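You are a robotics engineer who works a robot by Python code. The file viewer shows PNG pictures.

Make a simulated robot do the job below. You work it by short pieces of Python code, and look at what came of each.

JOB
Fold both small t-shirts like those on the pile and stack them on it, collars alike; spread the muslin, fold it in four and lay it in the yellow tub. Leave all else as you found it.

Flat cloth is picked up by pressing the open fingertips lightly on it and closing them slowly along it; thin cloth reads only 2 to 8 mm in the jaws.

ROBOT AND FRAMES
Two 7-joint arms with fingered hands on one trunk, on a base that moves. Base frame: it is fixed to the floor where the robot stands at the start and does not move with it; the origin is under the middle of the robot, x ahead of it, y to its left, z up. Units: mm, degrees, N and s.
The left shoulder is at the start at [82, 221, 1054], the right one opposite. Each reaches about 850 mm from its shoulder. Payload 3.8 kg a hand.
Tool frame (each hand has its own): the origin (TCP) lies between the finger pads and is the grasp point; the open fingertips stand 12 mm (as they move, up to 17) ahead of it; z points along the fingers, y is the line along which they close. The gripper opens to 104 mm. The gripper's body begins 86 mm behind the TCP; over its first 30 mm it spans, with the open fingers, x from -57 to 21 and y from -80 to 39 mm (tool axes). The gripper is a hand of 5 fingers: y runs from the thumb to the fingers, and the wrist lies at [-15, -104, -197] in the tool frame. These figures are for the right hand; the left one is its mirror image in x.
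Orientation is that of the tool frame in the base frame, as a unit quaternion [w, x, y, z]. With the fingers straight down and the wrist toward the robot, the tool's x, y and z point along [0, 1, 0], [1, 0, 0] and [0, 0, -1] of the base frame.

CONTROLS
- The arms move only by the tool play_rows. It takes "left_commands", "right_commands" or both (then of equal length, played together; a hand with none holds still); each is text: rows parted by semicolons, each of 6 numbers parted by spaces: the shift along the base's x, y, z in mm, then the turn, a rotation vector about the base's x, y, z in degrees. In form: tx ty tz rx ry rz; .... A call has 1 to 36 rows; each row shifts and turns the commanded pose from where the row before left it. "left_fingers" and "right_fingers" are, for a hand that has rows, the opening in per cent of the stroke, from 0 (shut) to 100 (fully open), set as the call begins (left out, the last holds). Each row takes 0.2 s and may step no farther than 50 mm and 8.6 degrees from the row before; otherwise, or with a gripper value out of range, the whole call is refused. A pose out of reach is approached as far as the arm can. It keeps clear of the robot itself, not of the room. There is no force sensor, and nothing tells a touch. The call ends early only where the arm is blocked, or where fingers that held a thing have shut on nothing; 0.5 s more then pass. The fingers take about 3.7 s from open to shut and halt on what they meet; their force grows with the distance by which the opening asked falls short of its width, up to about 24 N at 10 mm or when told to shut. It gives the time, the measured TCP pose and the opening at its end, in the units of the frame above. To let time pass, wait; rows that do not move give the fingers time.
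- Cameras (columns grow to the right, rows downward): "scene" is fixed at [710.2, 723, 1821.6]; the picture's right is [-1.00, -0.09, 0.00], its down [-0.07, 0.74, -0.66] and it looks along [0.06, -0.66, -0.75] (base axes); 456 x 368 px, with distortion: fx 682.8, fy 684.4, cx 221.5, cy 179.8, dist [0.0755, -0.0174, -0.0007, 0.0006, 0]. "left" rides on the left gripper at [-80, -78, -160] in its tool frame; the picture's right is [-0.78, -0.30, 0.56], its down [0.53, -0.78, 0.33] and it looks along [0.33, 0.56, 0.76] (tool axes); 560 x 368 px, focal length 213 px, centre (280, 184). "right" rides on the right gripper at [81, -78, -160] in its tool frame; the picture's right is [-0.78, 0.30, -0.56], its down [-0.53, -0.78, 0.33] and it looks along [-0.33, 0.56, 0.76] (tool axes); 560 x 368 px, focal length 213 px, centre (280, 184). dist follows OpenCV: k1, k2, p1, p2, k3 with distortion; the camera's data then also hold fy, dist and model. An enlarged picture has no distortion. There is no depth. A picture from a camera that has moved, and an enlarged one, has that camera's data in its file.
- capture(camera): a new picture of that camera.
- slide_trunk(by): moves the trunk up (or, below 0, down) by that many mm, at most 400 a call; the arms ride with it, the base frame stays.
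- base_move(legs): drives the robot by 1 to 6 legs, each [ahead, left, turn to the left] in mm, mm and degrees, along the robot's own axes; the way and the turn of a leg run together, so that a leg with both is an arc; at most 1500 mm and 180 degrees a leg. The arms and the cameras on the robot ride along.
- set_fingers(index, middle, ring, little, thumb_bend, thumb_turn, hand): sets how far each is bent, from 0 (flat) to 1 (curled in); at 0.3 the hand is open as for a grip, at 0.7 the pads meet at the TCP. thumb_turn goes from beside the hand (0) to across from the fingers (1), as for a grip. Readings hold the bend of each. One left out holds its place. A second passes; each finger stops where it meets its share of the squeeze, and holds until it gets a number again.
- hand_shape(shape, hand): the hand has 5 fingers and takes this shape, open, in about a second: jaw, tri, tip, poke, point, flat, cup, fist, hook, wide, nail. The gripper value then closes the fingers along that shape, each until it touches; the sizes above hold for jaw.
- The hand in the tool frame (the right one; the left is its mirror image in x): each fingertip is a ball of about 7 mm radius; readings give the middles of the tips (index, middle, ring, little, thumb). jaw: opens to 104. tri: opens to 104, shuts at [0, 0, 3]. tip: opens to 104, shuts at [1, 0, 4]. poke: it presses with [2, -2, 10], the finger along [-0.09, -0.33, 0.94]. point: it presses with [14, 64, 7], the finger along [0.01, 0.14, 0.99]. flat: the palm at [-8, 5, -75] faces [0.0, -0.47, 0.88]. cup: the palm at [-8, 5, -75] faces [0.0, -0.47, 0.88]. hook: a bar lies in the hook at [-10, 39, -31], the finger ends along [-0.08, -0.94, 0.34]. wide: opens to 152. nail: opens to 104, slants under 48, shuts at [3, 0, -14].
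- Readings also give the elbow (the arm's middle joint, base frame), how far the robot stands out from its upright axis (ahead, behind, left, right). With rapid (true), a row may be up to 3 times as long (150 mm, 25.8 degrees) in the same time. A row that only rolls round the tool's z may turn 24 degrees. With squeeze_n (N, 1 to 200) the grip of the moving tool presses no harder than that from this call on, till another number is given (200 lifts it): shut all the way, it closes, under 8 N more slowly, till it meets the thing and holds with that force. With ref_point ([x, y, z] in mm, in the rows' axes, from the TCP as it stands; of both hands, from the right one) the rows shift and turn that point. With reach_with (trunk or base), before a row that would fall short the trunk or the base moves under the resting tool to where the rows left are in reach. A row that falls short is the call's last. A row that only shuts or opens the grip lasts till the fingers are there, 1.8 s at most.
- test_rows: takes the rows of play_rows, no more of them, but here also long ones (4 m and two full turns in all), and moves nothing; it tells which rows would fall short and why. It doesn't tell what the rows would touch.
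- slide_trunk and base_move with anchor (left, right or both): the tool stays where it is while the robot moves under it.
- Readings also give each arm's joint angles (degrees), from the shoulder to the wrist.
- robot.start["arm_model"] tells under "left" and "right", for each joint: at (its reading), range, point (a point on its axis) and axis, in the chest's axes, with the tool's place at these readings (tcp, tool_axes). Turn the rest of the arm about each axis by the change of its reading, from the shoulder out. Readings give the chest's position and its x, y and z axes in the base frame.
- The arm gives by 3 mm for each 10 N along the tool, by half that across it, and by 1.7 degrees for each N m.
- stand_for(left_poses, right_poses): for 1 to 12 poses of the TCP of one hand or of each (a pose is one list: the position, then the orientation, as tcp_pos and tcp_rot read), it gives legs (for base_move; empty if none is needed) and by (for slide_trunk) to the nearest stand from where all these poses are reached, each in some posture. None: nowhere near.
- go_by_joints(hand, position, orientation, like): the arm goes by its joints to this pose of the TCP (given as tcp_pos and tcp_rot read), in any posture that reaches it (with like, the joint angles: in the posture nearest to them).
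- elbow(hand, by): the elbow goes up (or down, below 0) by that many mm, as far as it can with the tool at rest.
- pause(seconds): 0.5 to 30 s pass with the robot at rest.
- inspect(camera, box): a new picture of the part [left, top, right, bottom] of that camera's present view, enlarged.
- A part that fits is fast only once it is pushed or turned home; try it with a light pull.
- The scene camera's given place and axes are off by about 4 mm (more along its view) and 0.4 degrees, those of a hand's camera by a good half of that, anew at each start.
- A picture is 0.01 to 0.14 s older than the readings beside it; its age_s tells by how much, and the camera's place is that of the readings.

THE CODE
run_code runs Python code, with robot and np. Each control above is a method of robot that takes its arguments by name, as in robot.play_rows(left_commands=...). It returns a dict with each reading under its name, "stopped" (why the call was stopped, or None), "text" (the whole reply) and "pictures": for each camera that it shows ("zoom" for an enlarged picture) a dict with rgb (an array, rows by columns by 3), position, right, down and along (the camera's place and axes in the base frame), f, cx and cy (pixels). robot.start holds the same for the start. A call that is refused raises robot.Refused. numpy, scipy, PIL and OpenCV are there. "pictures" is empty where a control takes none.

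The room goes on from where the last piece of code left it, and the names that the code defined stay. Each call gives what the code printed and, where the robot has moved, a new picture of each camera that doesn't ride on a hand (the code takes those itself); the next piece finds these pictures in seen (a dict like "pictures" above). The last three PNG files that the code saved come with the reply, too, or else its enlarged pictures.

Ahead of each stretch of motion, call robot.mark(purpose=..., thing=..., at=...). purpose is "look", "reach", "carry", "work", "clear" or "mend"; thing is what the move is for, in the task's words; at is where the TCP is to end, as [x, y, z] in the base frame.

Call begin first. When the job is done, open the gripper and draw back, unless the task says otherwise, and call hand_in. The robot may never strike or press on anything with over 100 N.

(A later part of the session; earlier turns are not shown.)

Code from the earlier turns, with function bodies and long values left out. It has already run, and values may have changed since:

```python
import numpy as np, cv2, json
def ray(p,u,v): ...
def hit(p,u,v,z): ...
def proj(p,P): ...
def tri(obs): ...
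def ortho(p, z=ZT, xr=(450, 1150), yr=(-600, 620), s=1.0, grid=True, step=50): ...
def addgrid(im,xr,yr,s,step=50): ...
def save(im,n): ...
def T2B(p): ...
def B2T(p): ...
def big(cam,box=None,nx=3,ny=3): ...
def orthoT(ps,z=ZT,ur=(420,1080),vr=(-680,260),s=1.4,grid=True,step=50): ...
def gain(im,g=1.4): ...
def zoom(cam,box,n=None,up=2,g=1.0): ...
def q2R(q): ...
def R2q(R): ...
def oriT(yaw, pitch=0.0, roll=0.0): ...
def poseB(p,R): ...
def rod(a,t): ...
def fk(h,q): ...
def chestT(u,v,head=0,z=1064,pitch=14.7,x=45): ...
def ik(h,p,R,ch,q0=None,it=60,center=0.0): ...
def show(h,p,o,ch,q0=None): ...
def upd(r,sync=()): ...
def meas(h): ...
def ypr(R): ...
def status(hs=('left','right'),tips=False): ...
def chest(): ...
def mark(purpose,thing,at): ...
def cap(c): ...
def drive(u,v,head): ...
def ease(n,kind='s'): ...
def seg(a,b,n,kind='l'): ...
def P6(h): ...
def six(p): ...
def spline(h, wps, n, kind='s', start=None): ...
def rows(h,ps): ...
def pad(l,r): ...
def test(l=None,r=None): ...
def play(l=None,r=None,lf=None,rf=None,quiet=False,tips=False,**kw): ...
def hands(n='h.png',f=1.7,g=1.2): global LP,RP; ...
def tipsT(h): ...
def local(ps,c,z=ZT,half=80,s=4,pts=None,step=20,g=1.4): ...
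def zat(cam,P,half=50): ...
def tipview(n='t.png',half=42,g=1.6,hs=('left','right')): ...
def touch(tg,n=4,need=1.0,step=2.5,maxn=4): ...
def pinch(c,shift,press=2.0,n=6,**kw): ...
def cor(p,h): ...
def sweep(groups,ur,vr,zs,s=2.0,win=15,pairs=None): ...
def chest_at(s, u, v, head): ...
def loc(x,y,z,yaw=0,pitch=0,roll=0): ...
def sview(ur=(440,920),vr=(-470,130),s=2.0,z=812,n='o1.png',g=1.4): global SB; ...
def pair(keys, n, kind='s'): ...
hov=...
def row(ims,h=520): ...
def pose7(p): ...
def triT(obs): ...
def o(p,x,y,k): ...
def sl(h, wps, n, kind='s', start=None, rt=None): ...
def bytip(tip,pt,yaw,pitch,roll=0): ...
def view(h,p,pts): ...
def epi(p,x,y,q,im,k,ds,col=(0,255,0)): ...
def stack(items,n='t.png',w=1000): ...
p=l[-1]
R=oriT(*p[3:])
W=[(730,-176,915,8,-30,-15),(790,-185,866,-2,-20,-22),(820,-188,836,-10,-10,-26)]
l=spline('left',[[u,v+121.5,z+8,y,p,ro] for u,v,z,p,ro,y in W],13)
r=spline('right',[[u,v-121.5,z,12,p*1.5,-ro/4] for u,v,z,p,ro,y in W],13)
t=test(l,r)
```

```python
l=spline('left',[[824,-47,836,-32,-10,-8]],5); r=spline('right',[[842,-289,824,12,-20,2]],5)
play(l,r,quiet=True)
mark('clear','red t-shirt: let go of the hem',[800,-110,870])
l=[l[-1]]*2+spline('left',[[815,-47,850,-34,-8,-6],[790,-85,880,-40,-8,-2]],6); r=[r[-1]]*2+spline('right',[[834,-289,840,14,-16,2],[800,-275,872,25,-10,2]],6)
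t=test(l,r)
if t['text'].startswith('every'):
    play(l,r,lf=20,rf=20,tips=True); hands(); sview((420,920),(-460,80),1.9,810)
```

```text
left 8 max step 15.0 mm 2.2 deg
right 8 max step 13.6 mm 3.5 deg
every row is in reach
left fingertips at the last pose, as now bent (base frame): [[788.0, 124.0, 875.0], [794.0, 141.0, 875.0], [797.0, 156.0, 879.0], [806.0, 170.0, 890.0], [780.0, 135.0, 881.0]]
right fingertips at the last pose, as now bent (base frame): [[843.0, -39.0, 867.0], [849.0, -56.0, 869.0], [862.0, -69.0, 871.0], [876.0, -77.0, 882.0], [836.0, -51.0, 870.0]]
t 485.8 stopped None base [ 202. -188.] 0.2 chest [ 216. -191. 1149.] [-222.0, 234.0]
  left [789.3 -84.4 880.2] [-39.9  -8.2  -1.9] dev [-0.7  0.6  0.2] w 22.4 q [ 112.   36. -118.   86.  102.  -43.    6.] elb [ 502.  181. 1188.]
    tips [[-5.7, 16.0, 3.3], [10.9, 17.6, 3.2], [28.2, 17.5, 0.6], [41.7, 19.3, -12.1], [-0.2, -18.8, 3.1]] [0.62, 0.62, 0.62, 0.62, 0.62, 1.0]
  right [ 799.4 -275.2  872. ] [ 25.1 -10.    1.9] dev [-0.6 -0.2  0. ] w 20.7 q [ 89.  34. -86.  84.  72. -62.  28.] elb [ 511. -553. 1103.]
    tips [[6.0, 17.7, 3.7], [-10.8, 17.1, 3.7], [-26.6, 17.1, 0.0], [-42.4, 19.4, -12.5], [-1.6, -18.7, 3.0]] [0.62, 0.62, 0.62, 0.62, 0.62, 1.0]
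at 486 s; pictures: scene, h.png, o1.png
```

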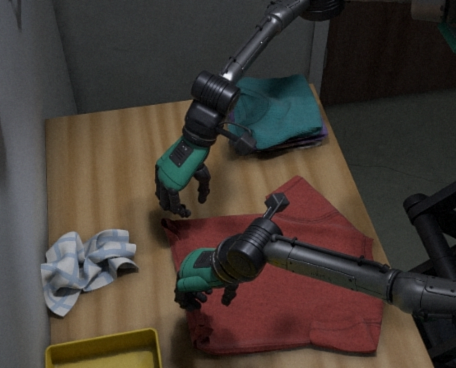

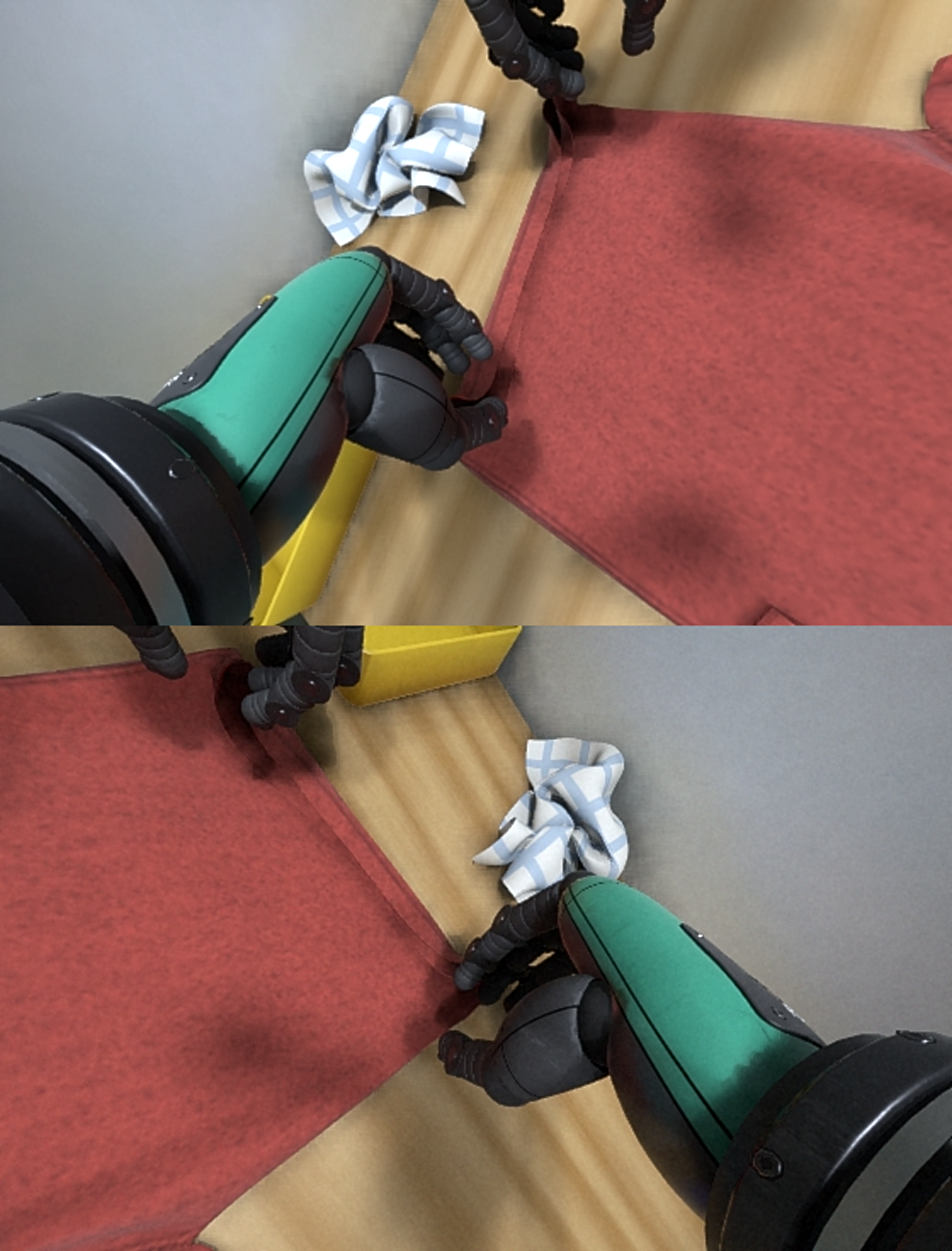

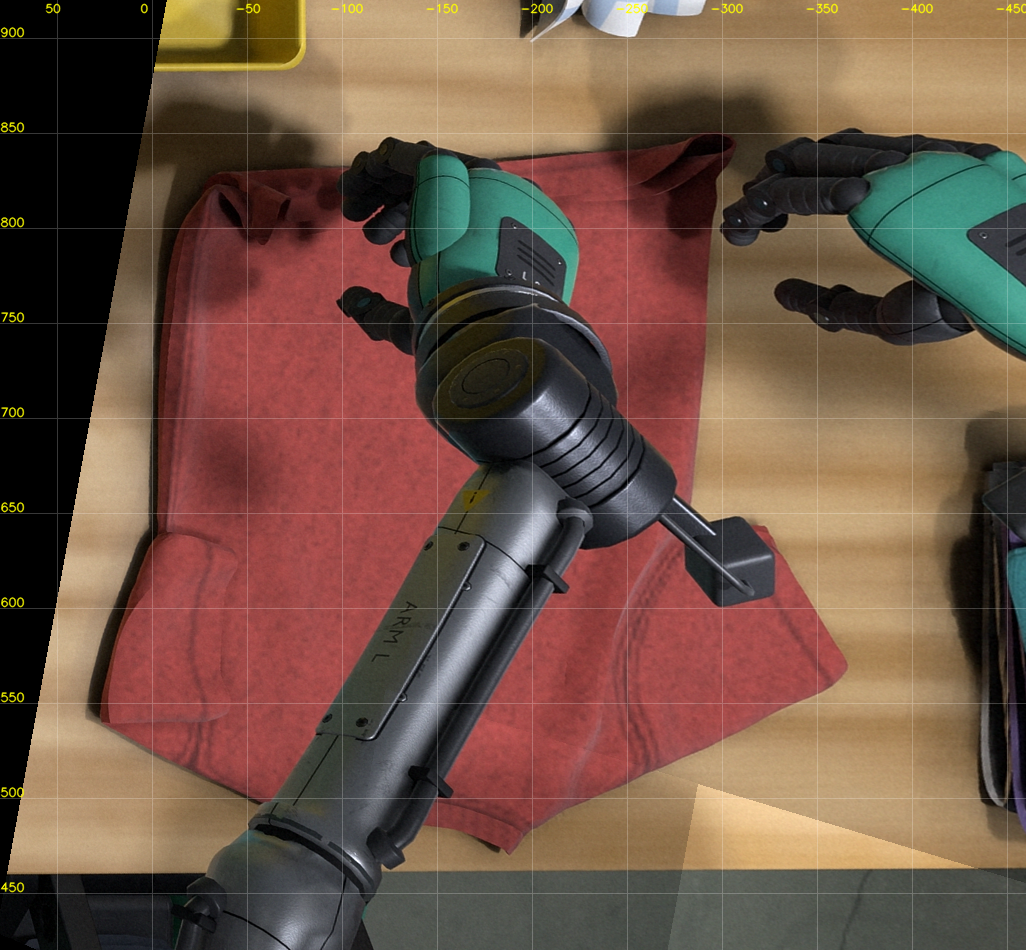

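```python
import inspect
status()
```

```text
t 485.8 stopped None base [ 202. -188.] 0.2 chest [ 216. -191. 1149.] [-222.0, 234.0]
  left [789.3 -84.4 880.2] [-39.9  -8.2  -1.9] dev [-0.7  0.6  0.2] w 22.4 q [ 112.   36. -118.   86.  102.  -43.    6.] elb [ 502.  181. 1188.]
  right [ 799.4 -275.2  872. ] [ 25.1 -10.    1.9] dev [-0.6 -0.2  0. ] w 20.7 q [ 89.  34. -86.  84.  72. -62.  28.] elb [ 511. -553. 1103.]
at 486 s; pictures: none, as the robot has not moved
```

```python
sview(ur=(440,1080),vr=(-640,190),s=1.5,n='o1.png')
hands('h.png')
save(gain(cv2.resize(cap('scene')['rgb'],None,fx=2.4,fy=2.4,interpolation=cv2.INTER_CUBIC),1.2),'s.png')
```

```text
at 486 s; pictures: o1.png, h.png, s.png
```

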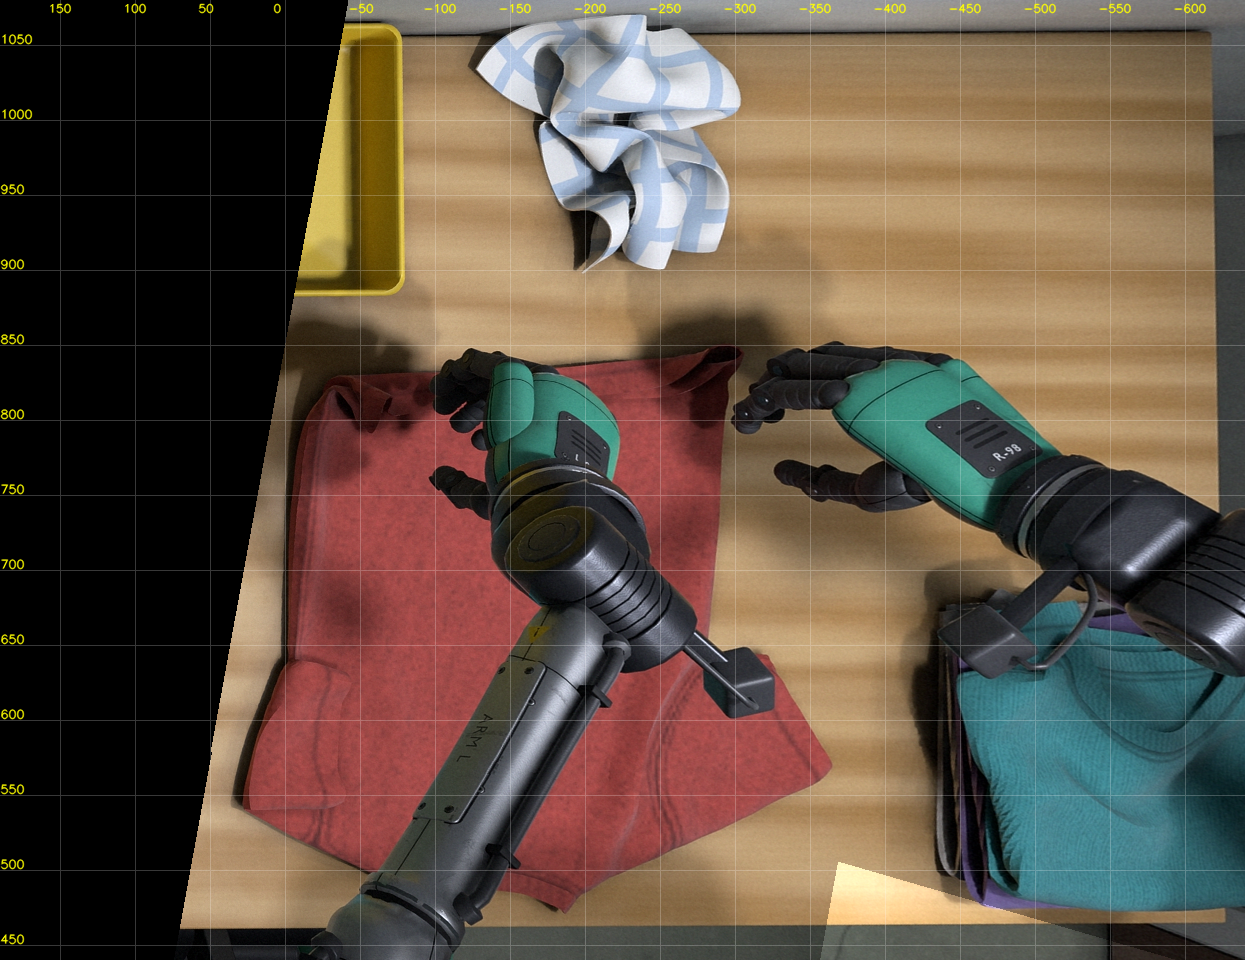

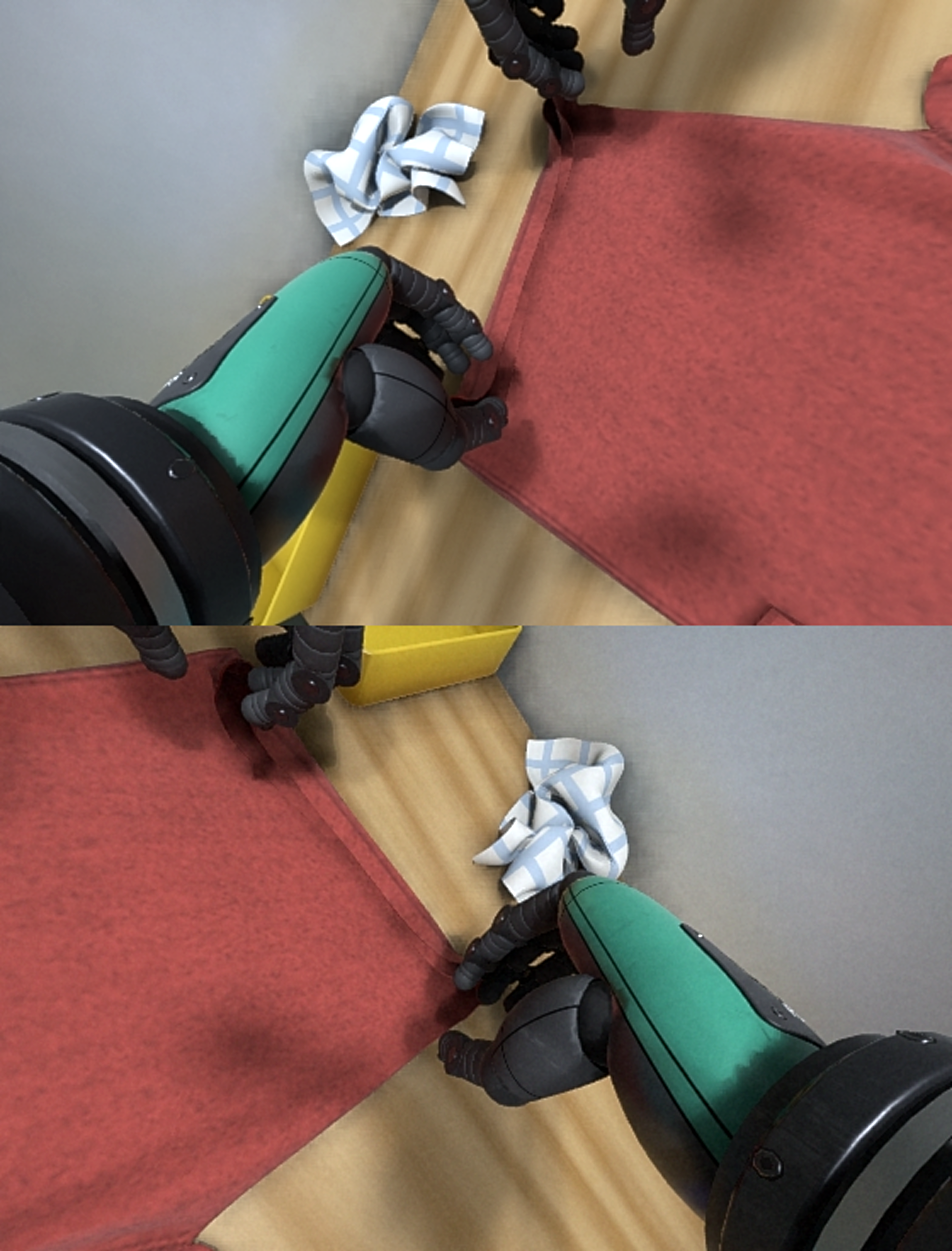

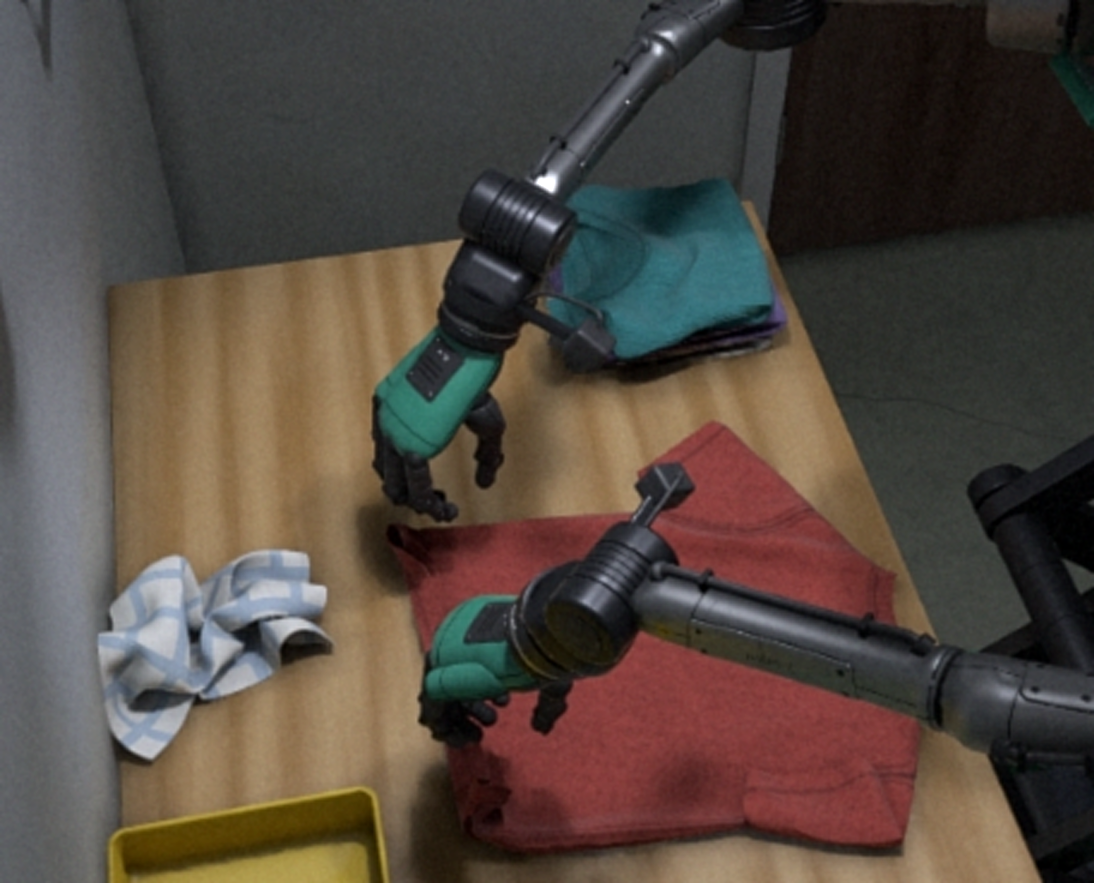

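```python
a=zat('scene',[810,-50,815],32); b=zat('right',[810,-50,815],45); c=zat('left',[825,-280,815],45); d=zat('scene',[825,-280,815],32)
stack([(a,1.8),(b,1.8)],'t1.png',900); stack([(c,1.8),(d,1.8)],'t2.png',900)
e=zat('left',[820,-170,812],60); f=zat('right',[820,-170,812],60); stack([(e,1.5),(f,1.5)],'t3.png',900)
```

```text
at 486 s; pictures: t1.png, t2.png, t3.png
```

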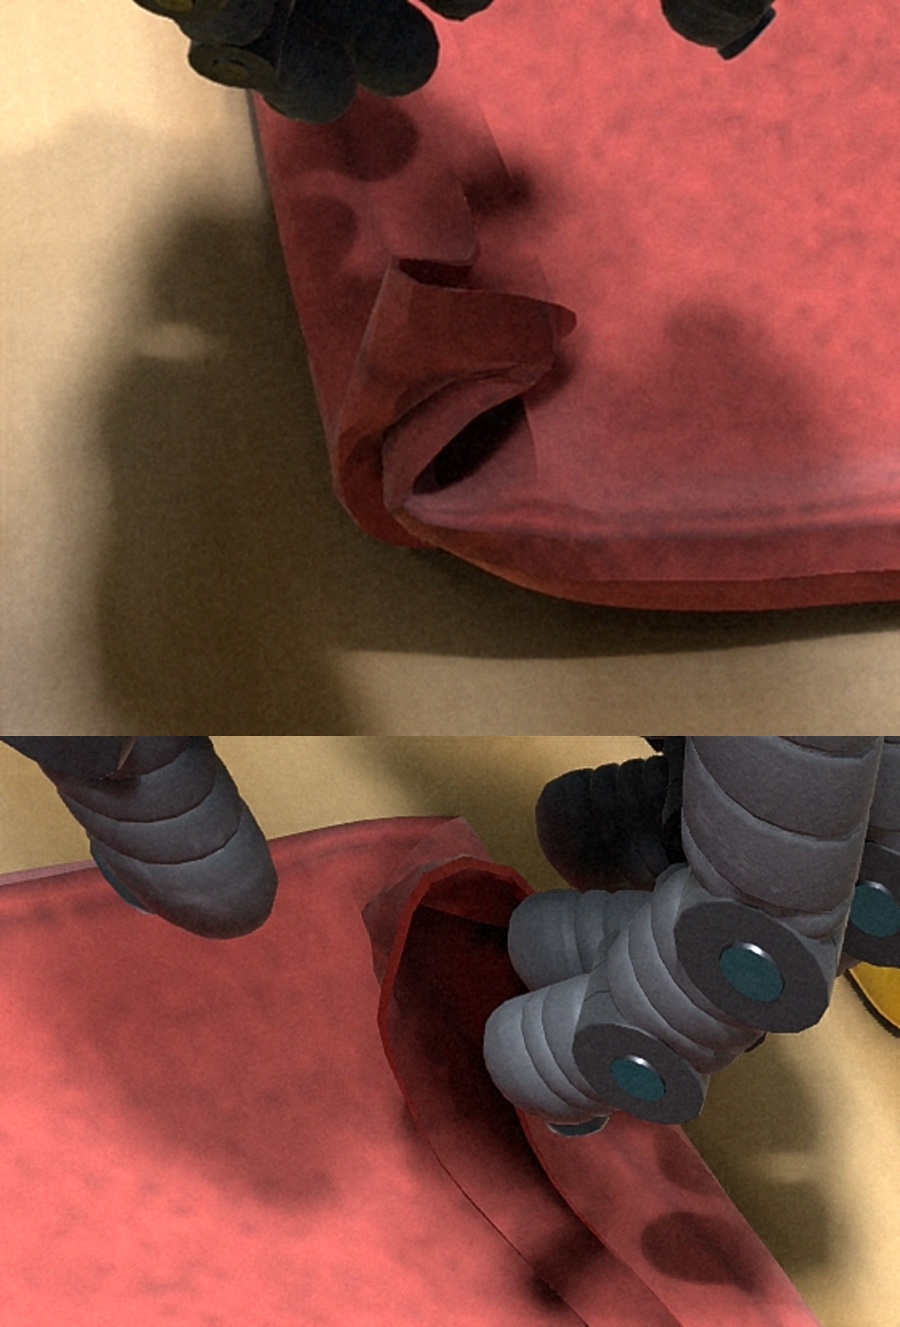

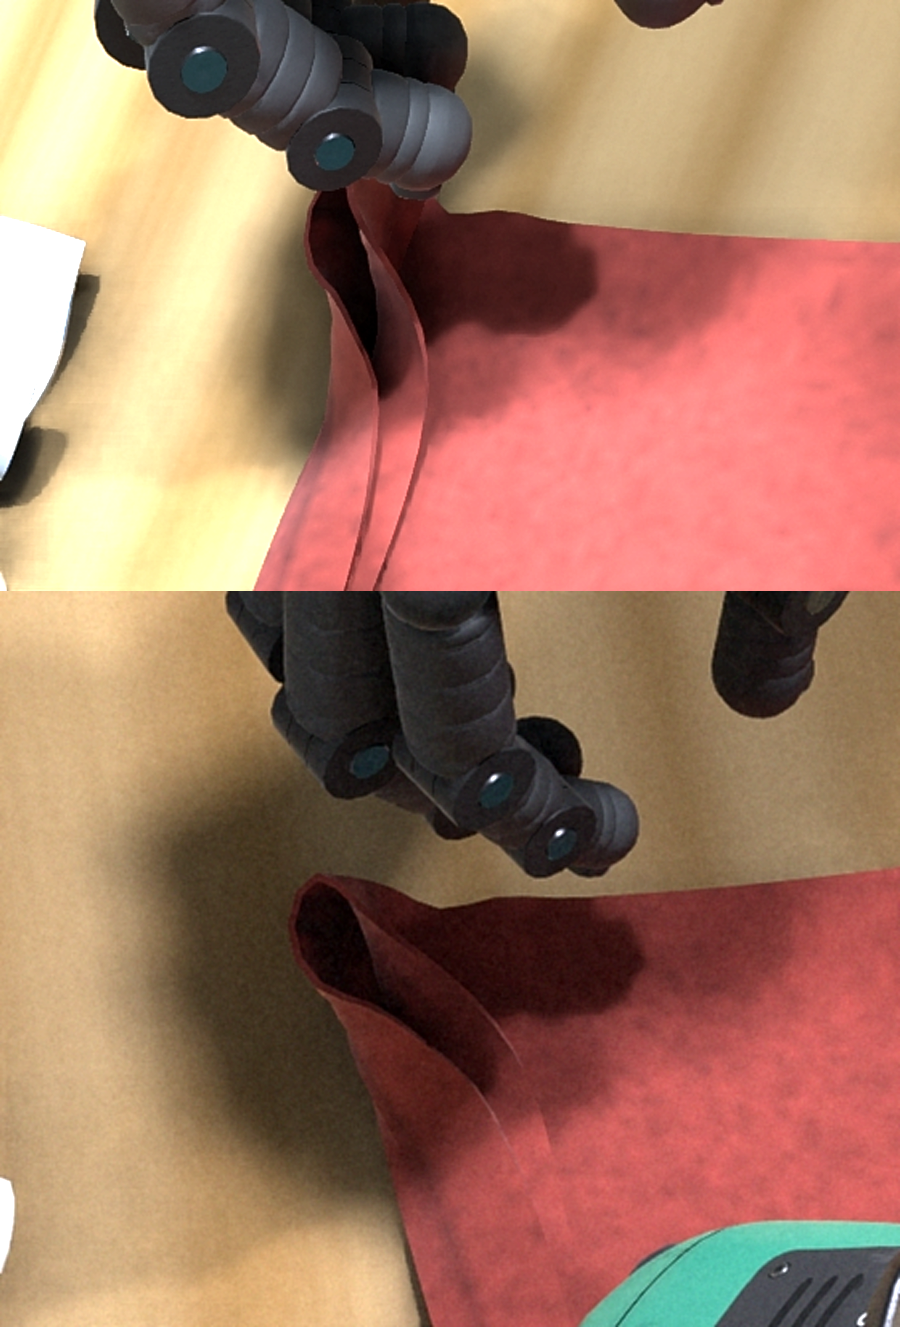

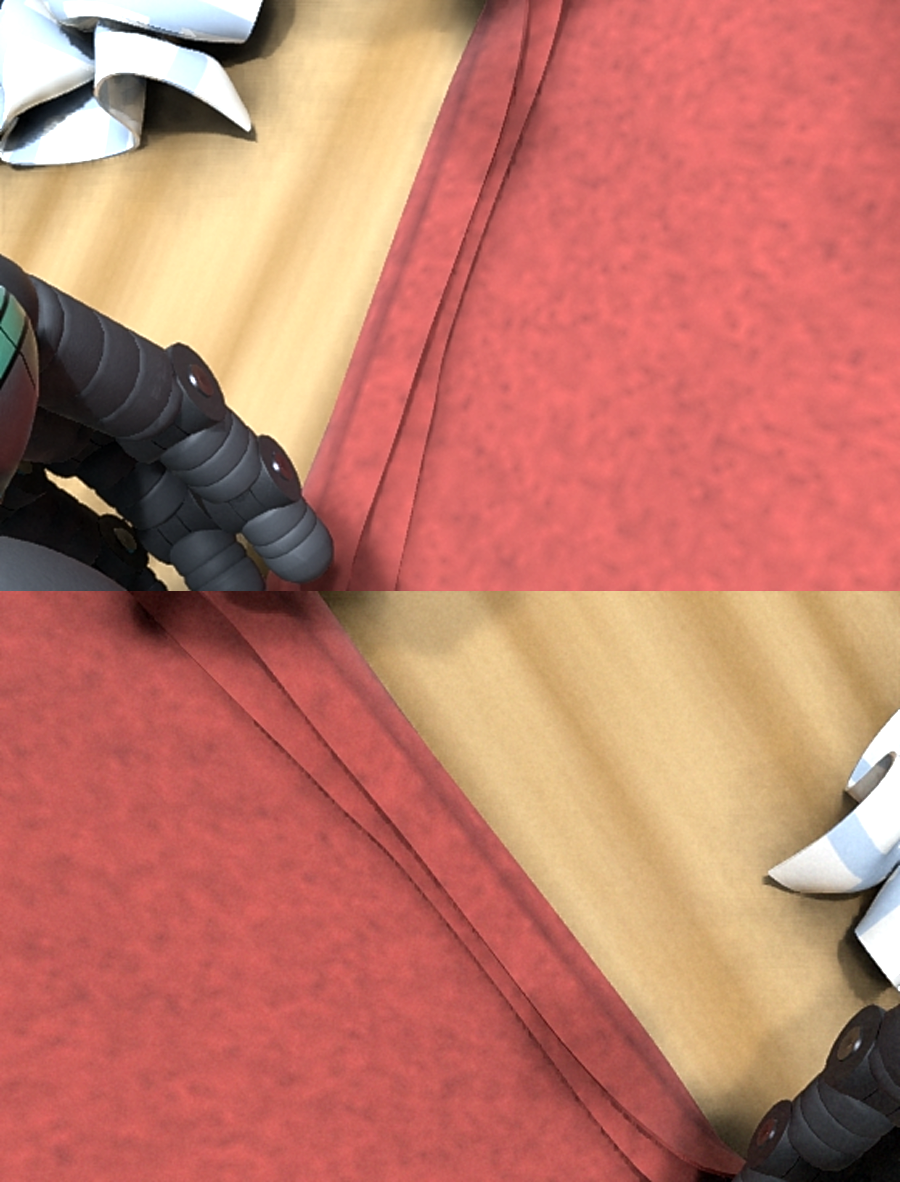

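```python
l=spline('left',[(770,-97,850,-43,-10,-2),(762,-100,825,-45,-10,-2)],7)
r=spline('right',[(776,-262,840,25,-10,2),(768,-258,816,25,-10,2)],7)
l2=seg(l[-1],(805,-108,824.5,-45,-10,-2),6,'s'); r2=seg(r[-1],(812,-260,815.5,25,-10,2),6,'s')
t=test(l+l2+[six((848,-115,823,-45,-10,-2))],r+r2+[six((858,-262,814,25,-10,2))])
if t['text'].startswith('every'):
    mark('work','red t-shirt: stroke the turned-back hem flat',[848,-115,823])
    play(l+l2,r+r2)
    tipview('t.png',half=55,g=1.5)
    sview(ur=(440,940),vr=(-440,120),s=1.8,n='o1.png')
```

```text
left 14 max step 43.6 mm 1.0 deg
right 14 max step 46.1 mm 0.0 deg
every row is in reach
left fingertips at the last pose, as now bent (base frame): [[858.0, 107.0, 816.0], [867.0, 121.0, 817.0], [876.0, 136.0, 819.0], [886.0, 147.0, 830.0], [831.0, 129.0, 823.0]]
right fingertips at the last pose, as now bent (base frame): [[905.0, -3.0, 807.0], [916.0, -16.0, 807.0], [927.0, -27.0, 810.0], [940.0, -36.0, 821.0], [882.0, -32.0, 815.0]]
t 488.9 stopped None base [ 202. -188.] 0.2 chest [ 216. -191. 1148.] [-222.0, 234.0]
  left [ 804.6 -108.1  824.1] [-44.9 -10.1  -2.2] dev [-0.4 -0.1 -0.4] w 22.4 q [ 102.   28. -115.   74.  104.  -42.   -4.] elb [ 526.  144. 1149.]
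  right [ 811.6 -260.   815.6] [ 25.2 -10.2   1.8] dev [-0.4  0.   0.1] w 20.7 q [ 84.  29. -87.  76.  68. -57.  26.] elb [ 517. -528. 1076.]
at 489 s; pictures: scene, t.png, o1.png
```

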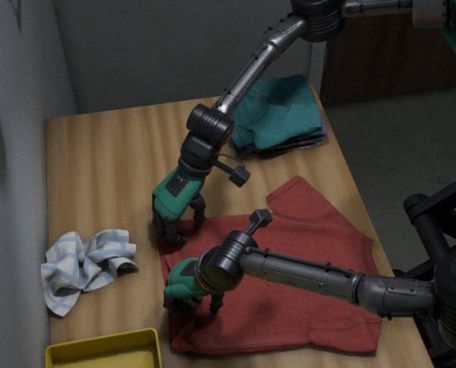

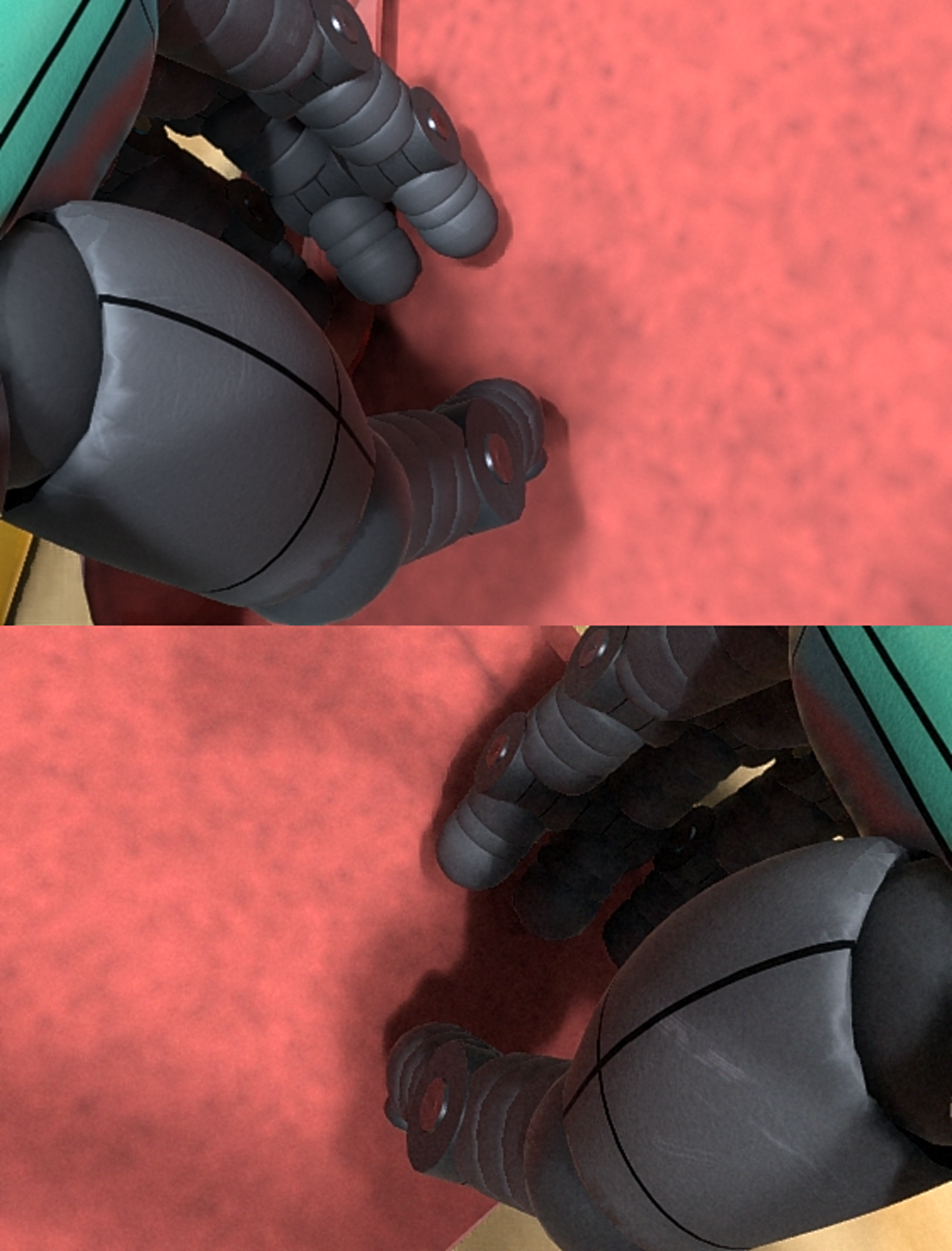

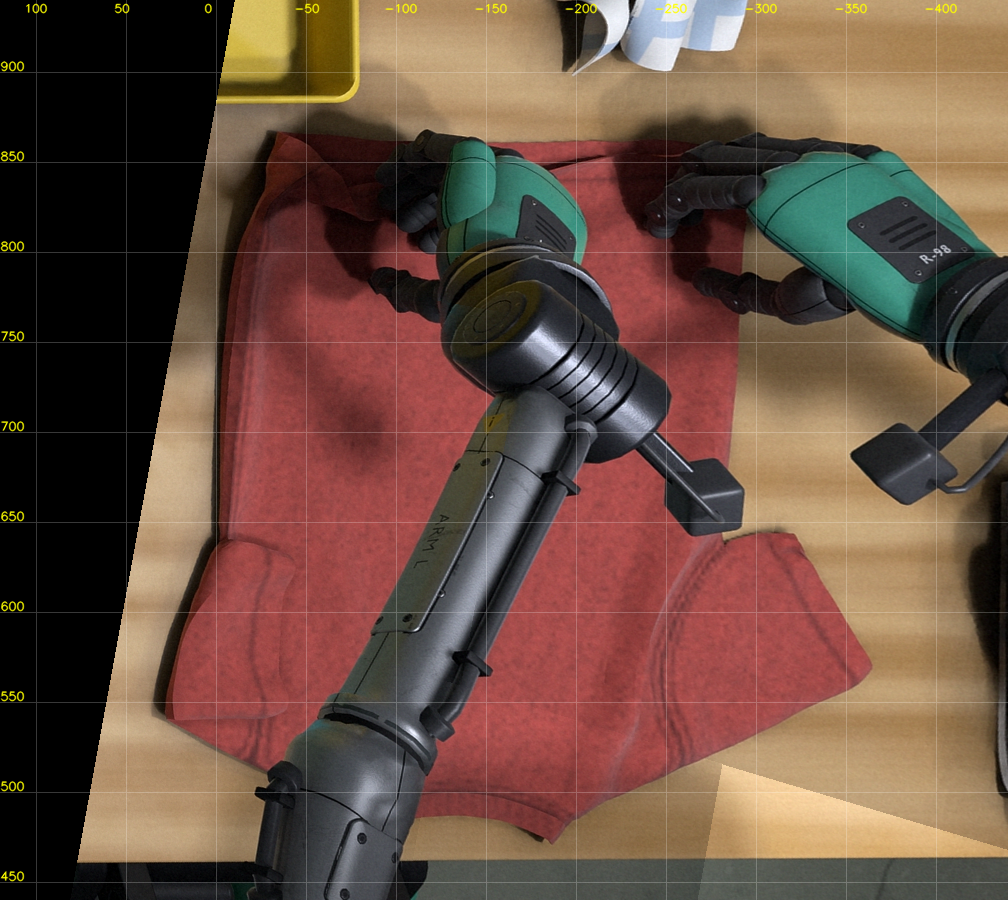

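```python
l=seg(P6('left'),(843,-106,823,-45,-10,-2),6,'s'); r=seg(P6('right'),(836,-258,814,25,-10,2),6,'s')
play(l,r)
a=zat('scene',[840,-50,815],40); b=zat('right',[840,-80,815],60)
stack([(a,1.8),(b,1.6)],'t1.png',900)
sview(ur=(440,940),vr=(-440,120),s=1.8,n='o1.png')
```

```text
t 490.8 stopped None base [ 202. -188.] 0.2 chest [ 216. -191. 1150.] [-222.0, 234.0]
  left [ 842.  -105.9  823.1] [-45.1  -9.9  -2.3] dev [-1.   0.1  0.1] w 21.3 q [  98.   22. -110.   59.  109.  -46.  -14.] elb [ 536.  116. 1130.]
  right [ 835.6 -258.2  814. ] [ 25.2 -10.    1.8] dev [-0.4 -0.2  0. ] w 20.7 q [ 84.  24. -87.  67.  71. -56.  22.] elb [ 525. -506. 1077.]
at 491 s; pictures: scene, t1.png, o1.png
```

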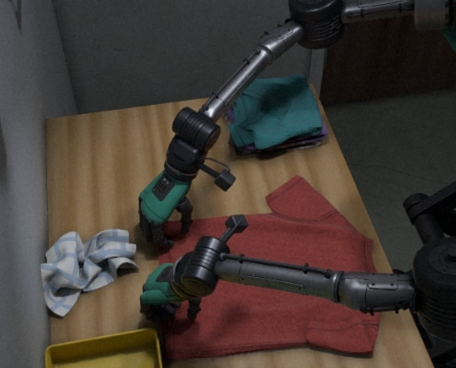

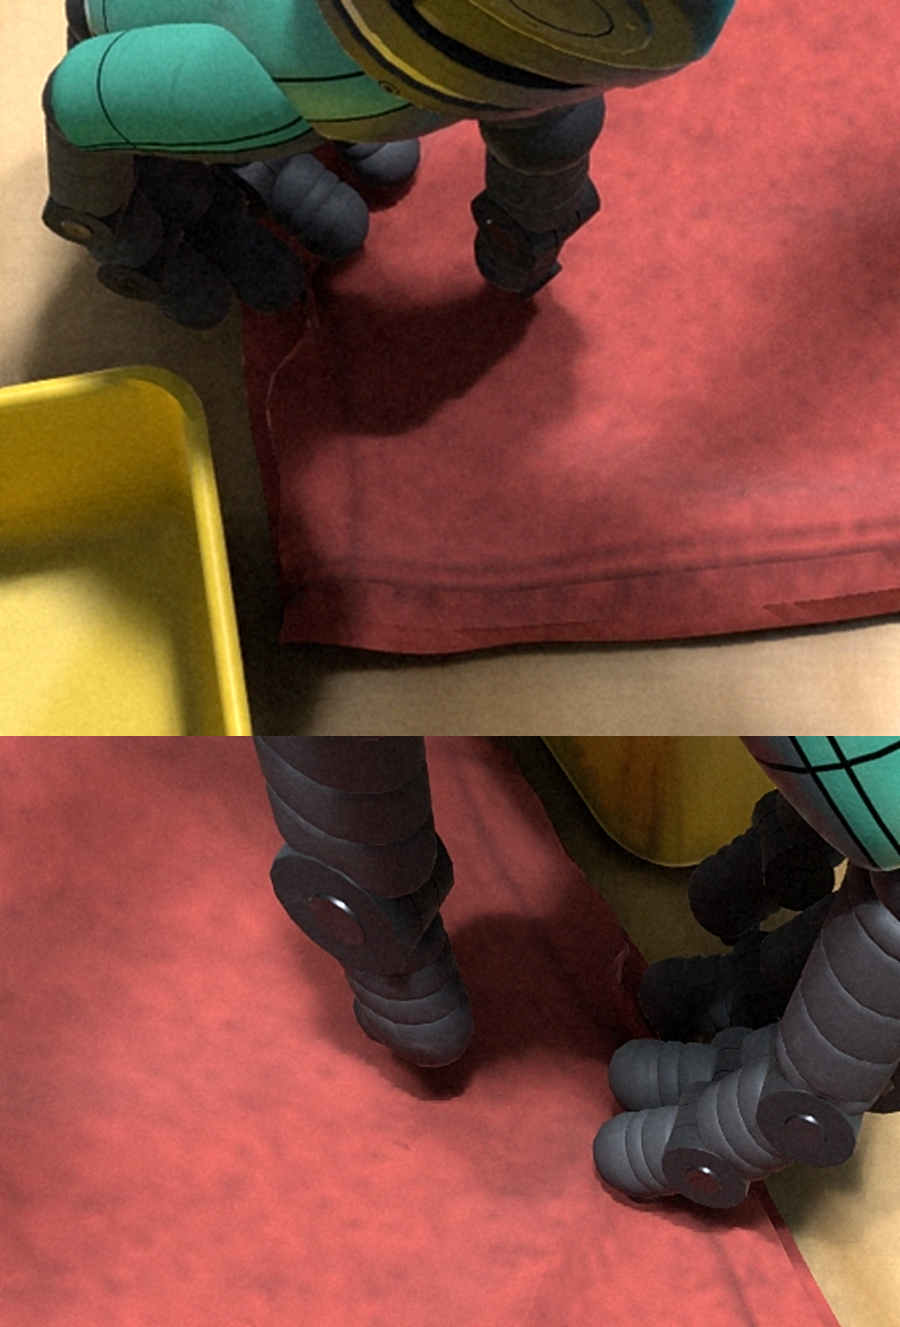

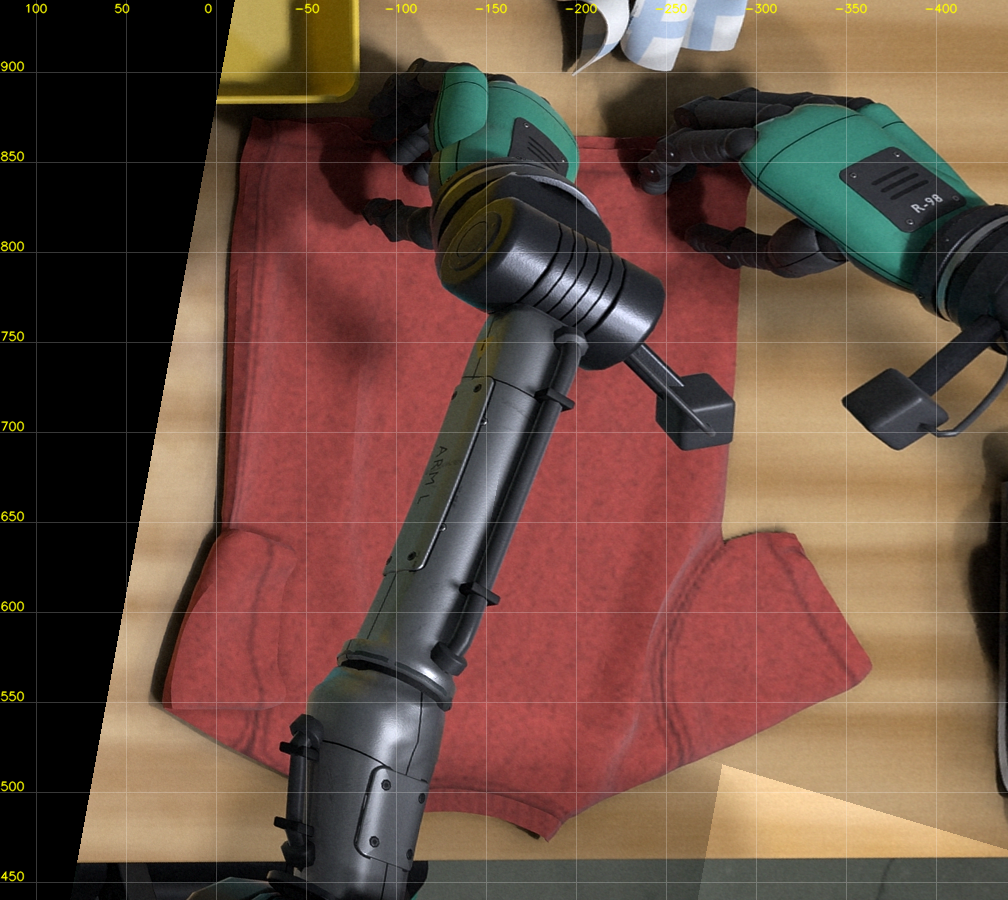

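```python
l=spline('left',[(838,-112,850,-47,-8,-2),(740,-200,900,-70,0,0),(610,-300,880,-90,2,0),(570,-316,842,-94,2,0)],16)
r=spline('right',[(834,-258,838,30,-8,2),(826,-266,850,60,0,0),(822,-268,832,86,3,0)],16)
t=test(l,r)
l2=[six((570,-316,816,-94,2,0)),six((572,-280,850,-94,0,0)),six((576,-220,890,-94,0,0)),six((580,-150,835,-94,-10,0)),six((584,-70,828,-94,-10,0))]
r2=[six((822,-268,808,86,3,0)),six((823,-250,825,86,3,0)),six((824,-235,840,86,3,0)),six((825,-215,822,86,8,0)),six((828,-150,822,86,12,0))]
t2=test(l+l2,r+r2)
```

```text
left 16 max step 33.1 mm 5.6 deg
right 16 max step 12.8 mm 4.9 deg
every row is in reach
left fingertips at the last pose, as now bent (base frame): [[631.0, -167.0, 839.0], [648.0, -163.0, 839.0], [665.0, -161.0, 843.0], [679.0, -159.0, 855.0], [630.0, -131.0, 838.0]]
right fingertips at the last pose, as now bent (base frame): [[854.0, -17.0, 829.0], [871.0, -15.0, 829.0], [886.0, -11.0, 833.0], [901.0, -6.0, 845.0], [868.0, -52.0, 828.0]]
left 21 max step 89.1 mm 10.0 deg
right 21 max step 65.1 mm 5.0 deg
every row is in reach
left fingertips at the last pose, as now bent (base frame): [[577.0, 75.0, 821.0], [594.0, 78.0, 821.0], [611.0, 80.0, 825.0], [626.0, 79.0, 836.0], [576.0, 110.0, 828.0]]
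right fingertips at the last pose, as now bent (base frame): [[828.0, 98.0, 822.0], [844.0, 101.0, 822.0], [860.0, 104.0, 826.0], [875.0, 107.0, 838.0], [842.0, 64.0, 815.0]]
at 491 s; pictures: scene
```

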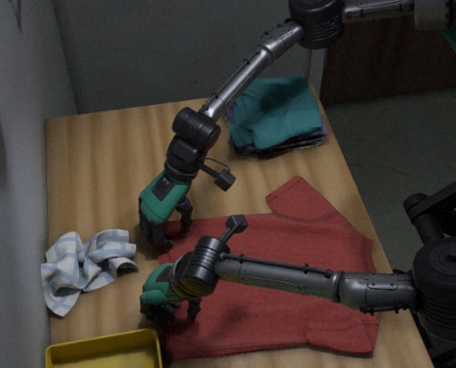

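```python
mark('reach','red t-shirt: right hem corner and right sleeve',[822,-268,808])
play(l,r,lf=38,rf=34)
hov()
sview(ur=(440,940),vr=(-440,120),s=1.8,n='o2.png')
```

```text
t 494.6 stopped None base [ 202. -188.] 0.2 chest [ 216. -191. 1149.] [-222.0, 234.0]
  left [ 568.7 -316.1  842.4] [-94.    1.8  -0.1] dev [-1.3 -0.1  0.4] w 39.5 q [ 101.   19. -111.  105.   97.  -32.  -14.] elb [ 540.   99. 1149.]
  right [ 821.5 -267.9  832.1] [86.3  3.1  0.1] dev [-0.5  0.1  0.1] w 33.3 q [ 79.  23. -72.  50. 107. -68. -70.] elb [ 523. -499. 1058.]
at 495 s; pictures: scene, o1.png, o2.png
```

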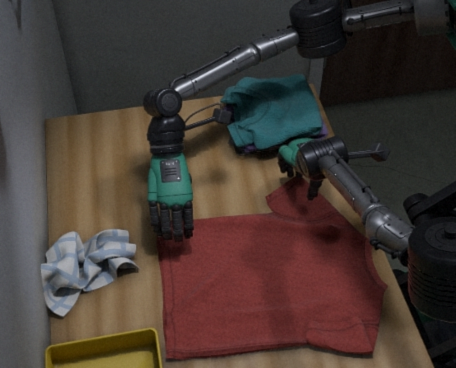

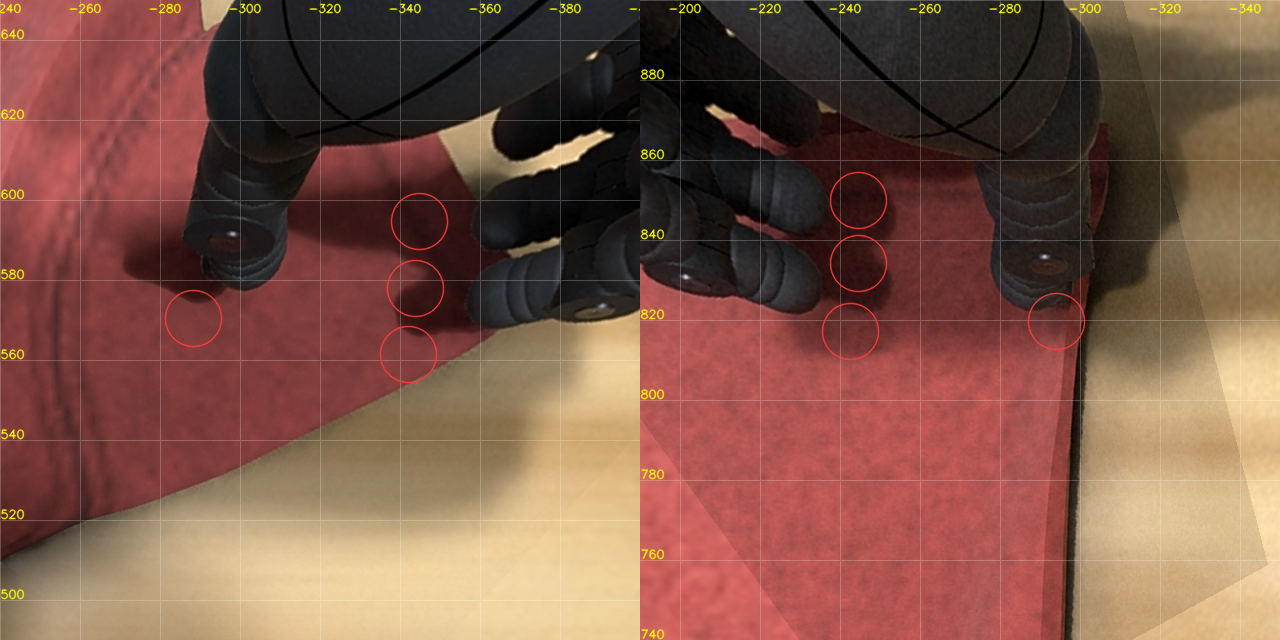

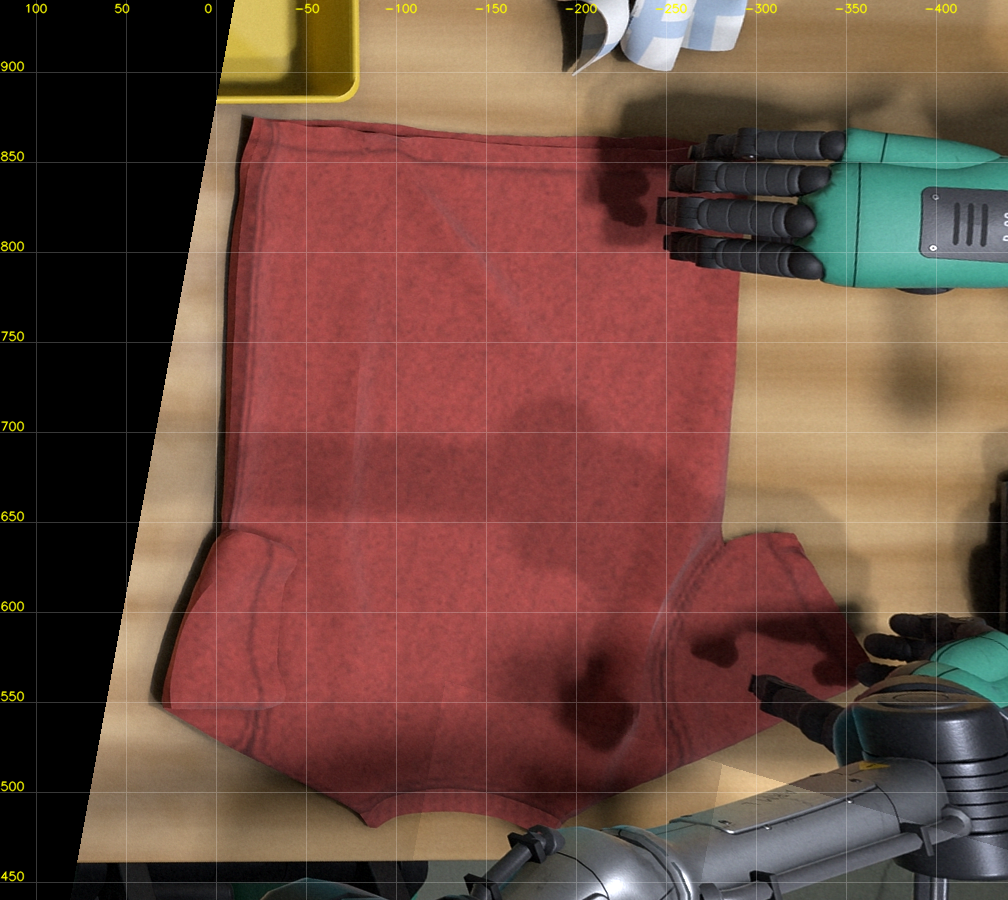

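```python
c=touch(dict(left=[579,-328,818,-94,3,0],right=[828,-287,808.5,86,6,0]),n=4)
print(c)
pinch(c,dict(left=[1.5,20],right=[1.2,16]),press=2.0,n=7,squeeze_n=20)
tipview('t.png',half=42,g=1.6)
```

```text
touch {'left': (np.float64(818.0), np.float64(0.6)), 'right': (np.float64(808.5), np.float64(1.5))} None
touch {'left': (np.float64(815.5), np.float64(2.4)), 'right': (np.float64(808.5), np.float64(1.3))} None
{'left': array([ 579. , -328. ,  817.9,  -94. ,    3. ,    0. ]), 'right': array([ 828. , -287. ,  809.8,   86. ,    6. ,    0. ])}
t 498.8 stopped None base [ 202. -188.] 0.2 chest [ 215. -191. 1149.] [-222.0, 234.0]
  left [ 579.1 -307.9  817.9] [-94.    3.    0.3] dev [-1.4  0.1  2. ] w 0.0 q [  98.   20. -112.  103.   98.  -30.  -20.] elb [ 539.  105. 1131.]
    tips [[-5.2, 3.1, 4.9], [13.4, 1.7, 4.9], [28.0, 0.0, 0.7], [42.5, 1.1, -11.8], [0.4, -8.5, 3.9]] [0.7, 0.71, 0.72, 0.72, 0.7, 1.0]
  right [ 827.7 -271.2  809.2] [86.2  5.9 -0.3] dev [-1.5 -0.2  1.4] w 0.0 q [ 76.  20. -69.  44. 108. -68. -76.] elb [ 522. -488. 1045.]
    tips [[4.4, 2.9, 4.0], [-12.0, 1.6, 3.7], [-28.5, 0.9, -0.5], [-43.5, 1.7, -11.9], [-1.7, -8.8, 4.2]] [0.7, 0.71, 0.72, 0.72, 0.7, 1.0]
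at 499 s; pictures: scene, t.png
```

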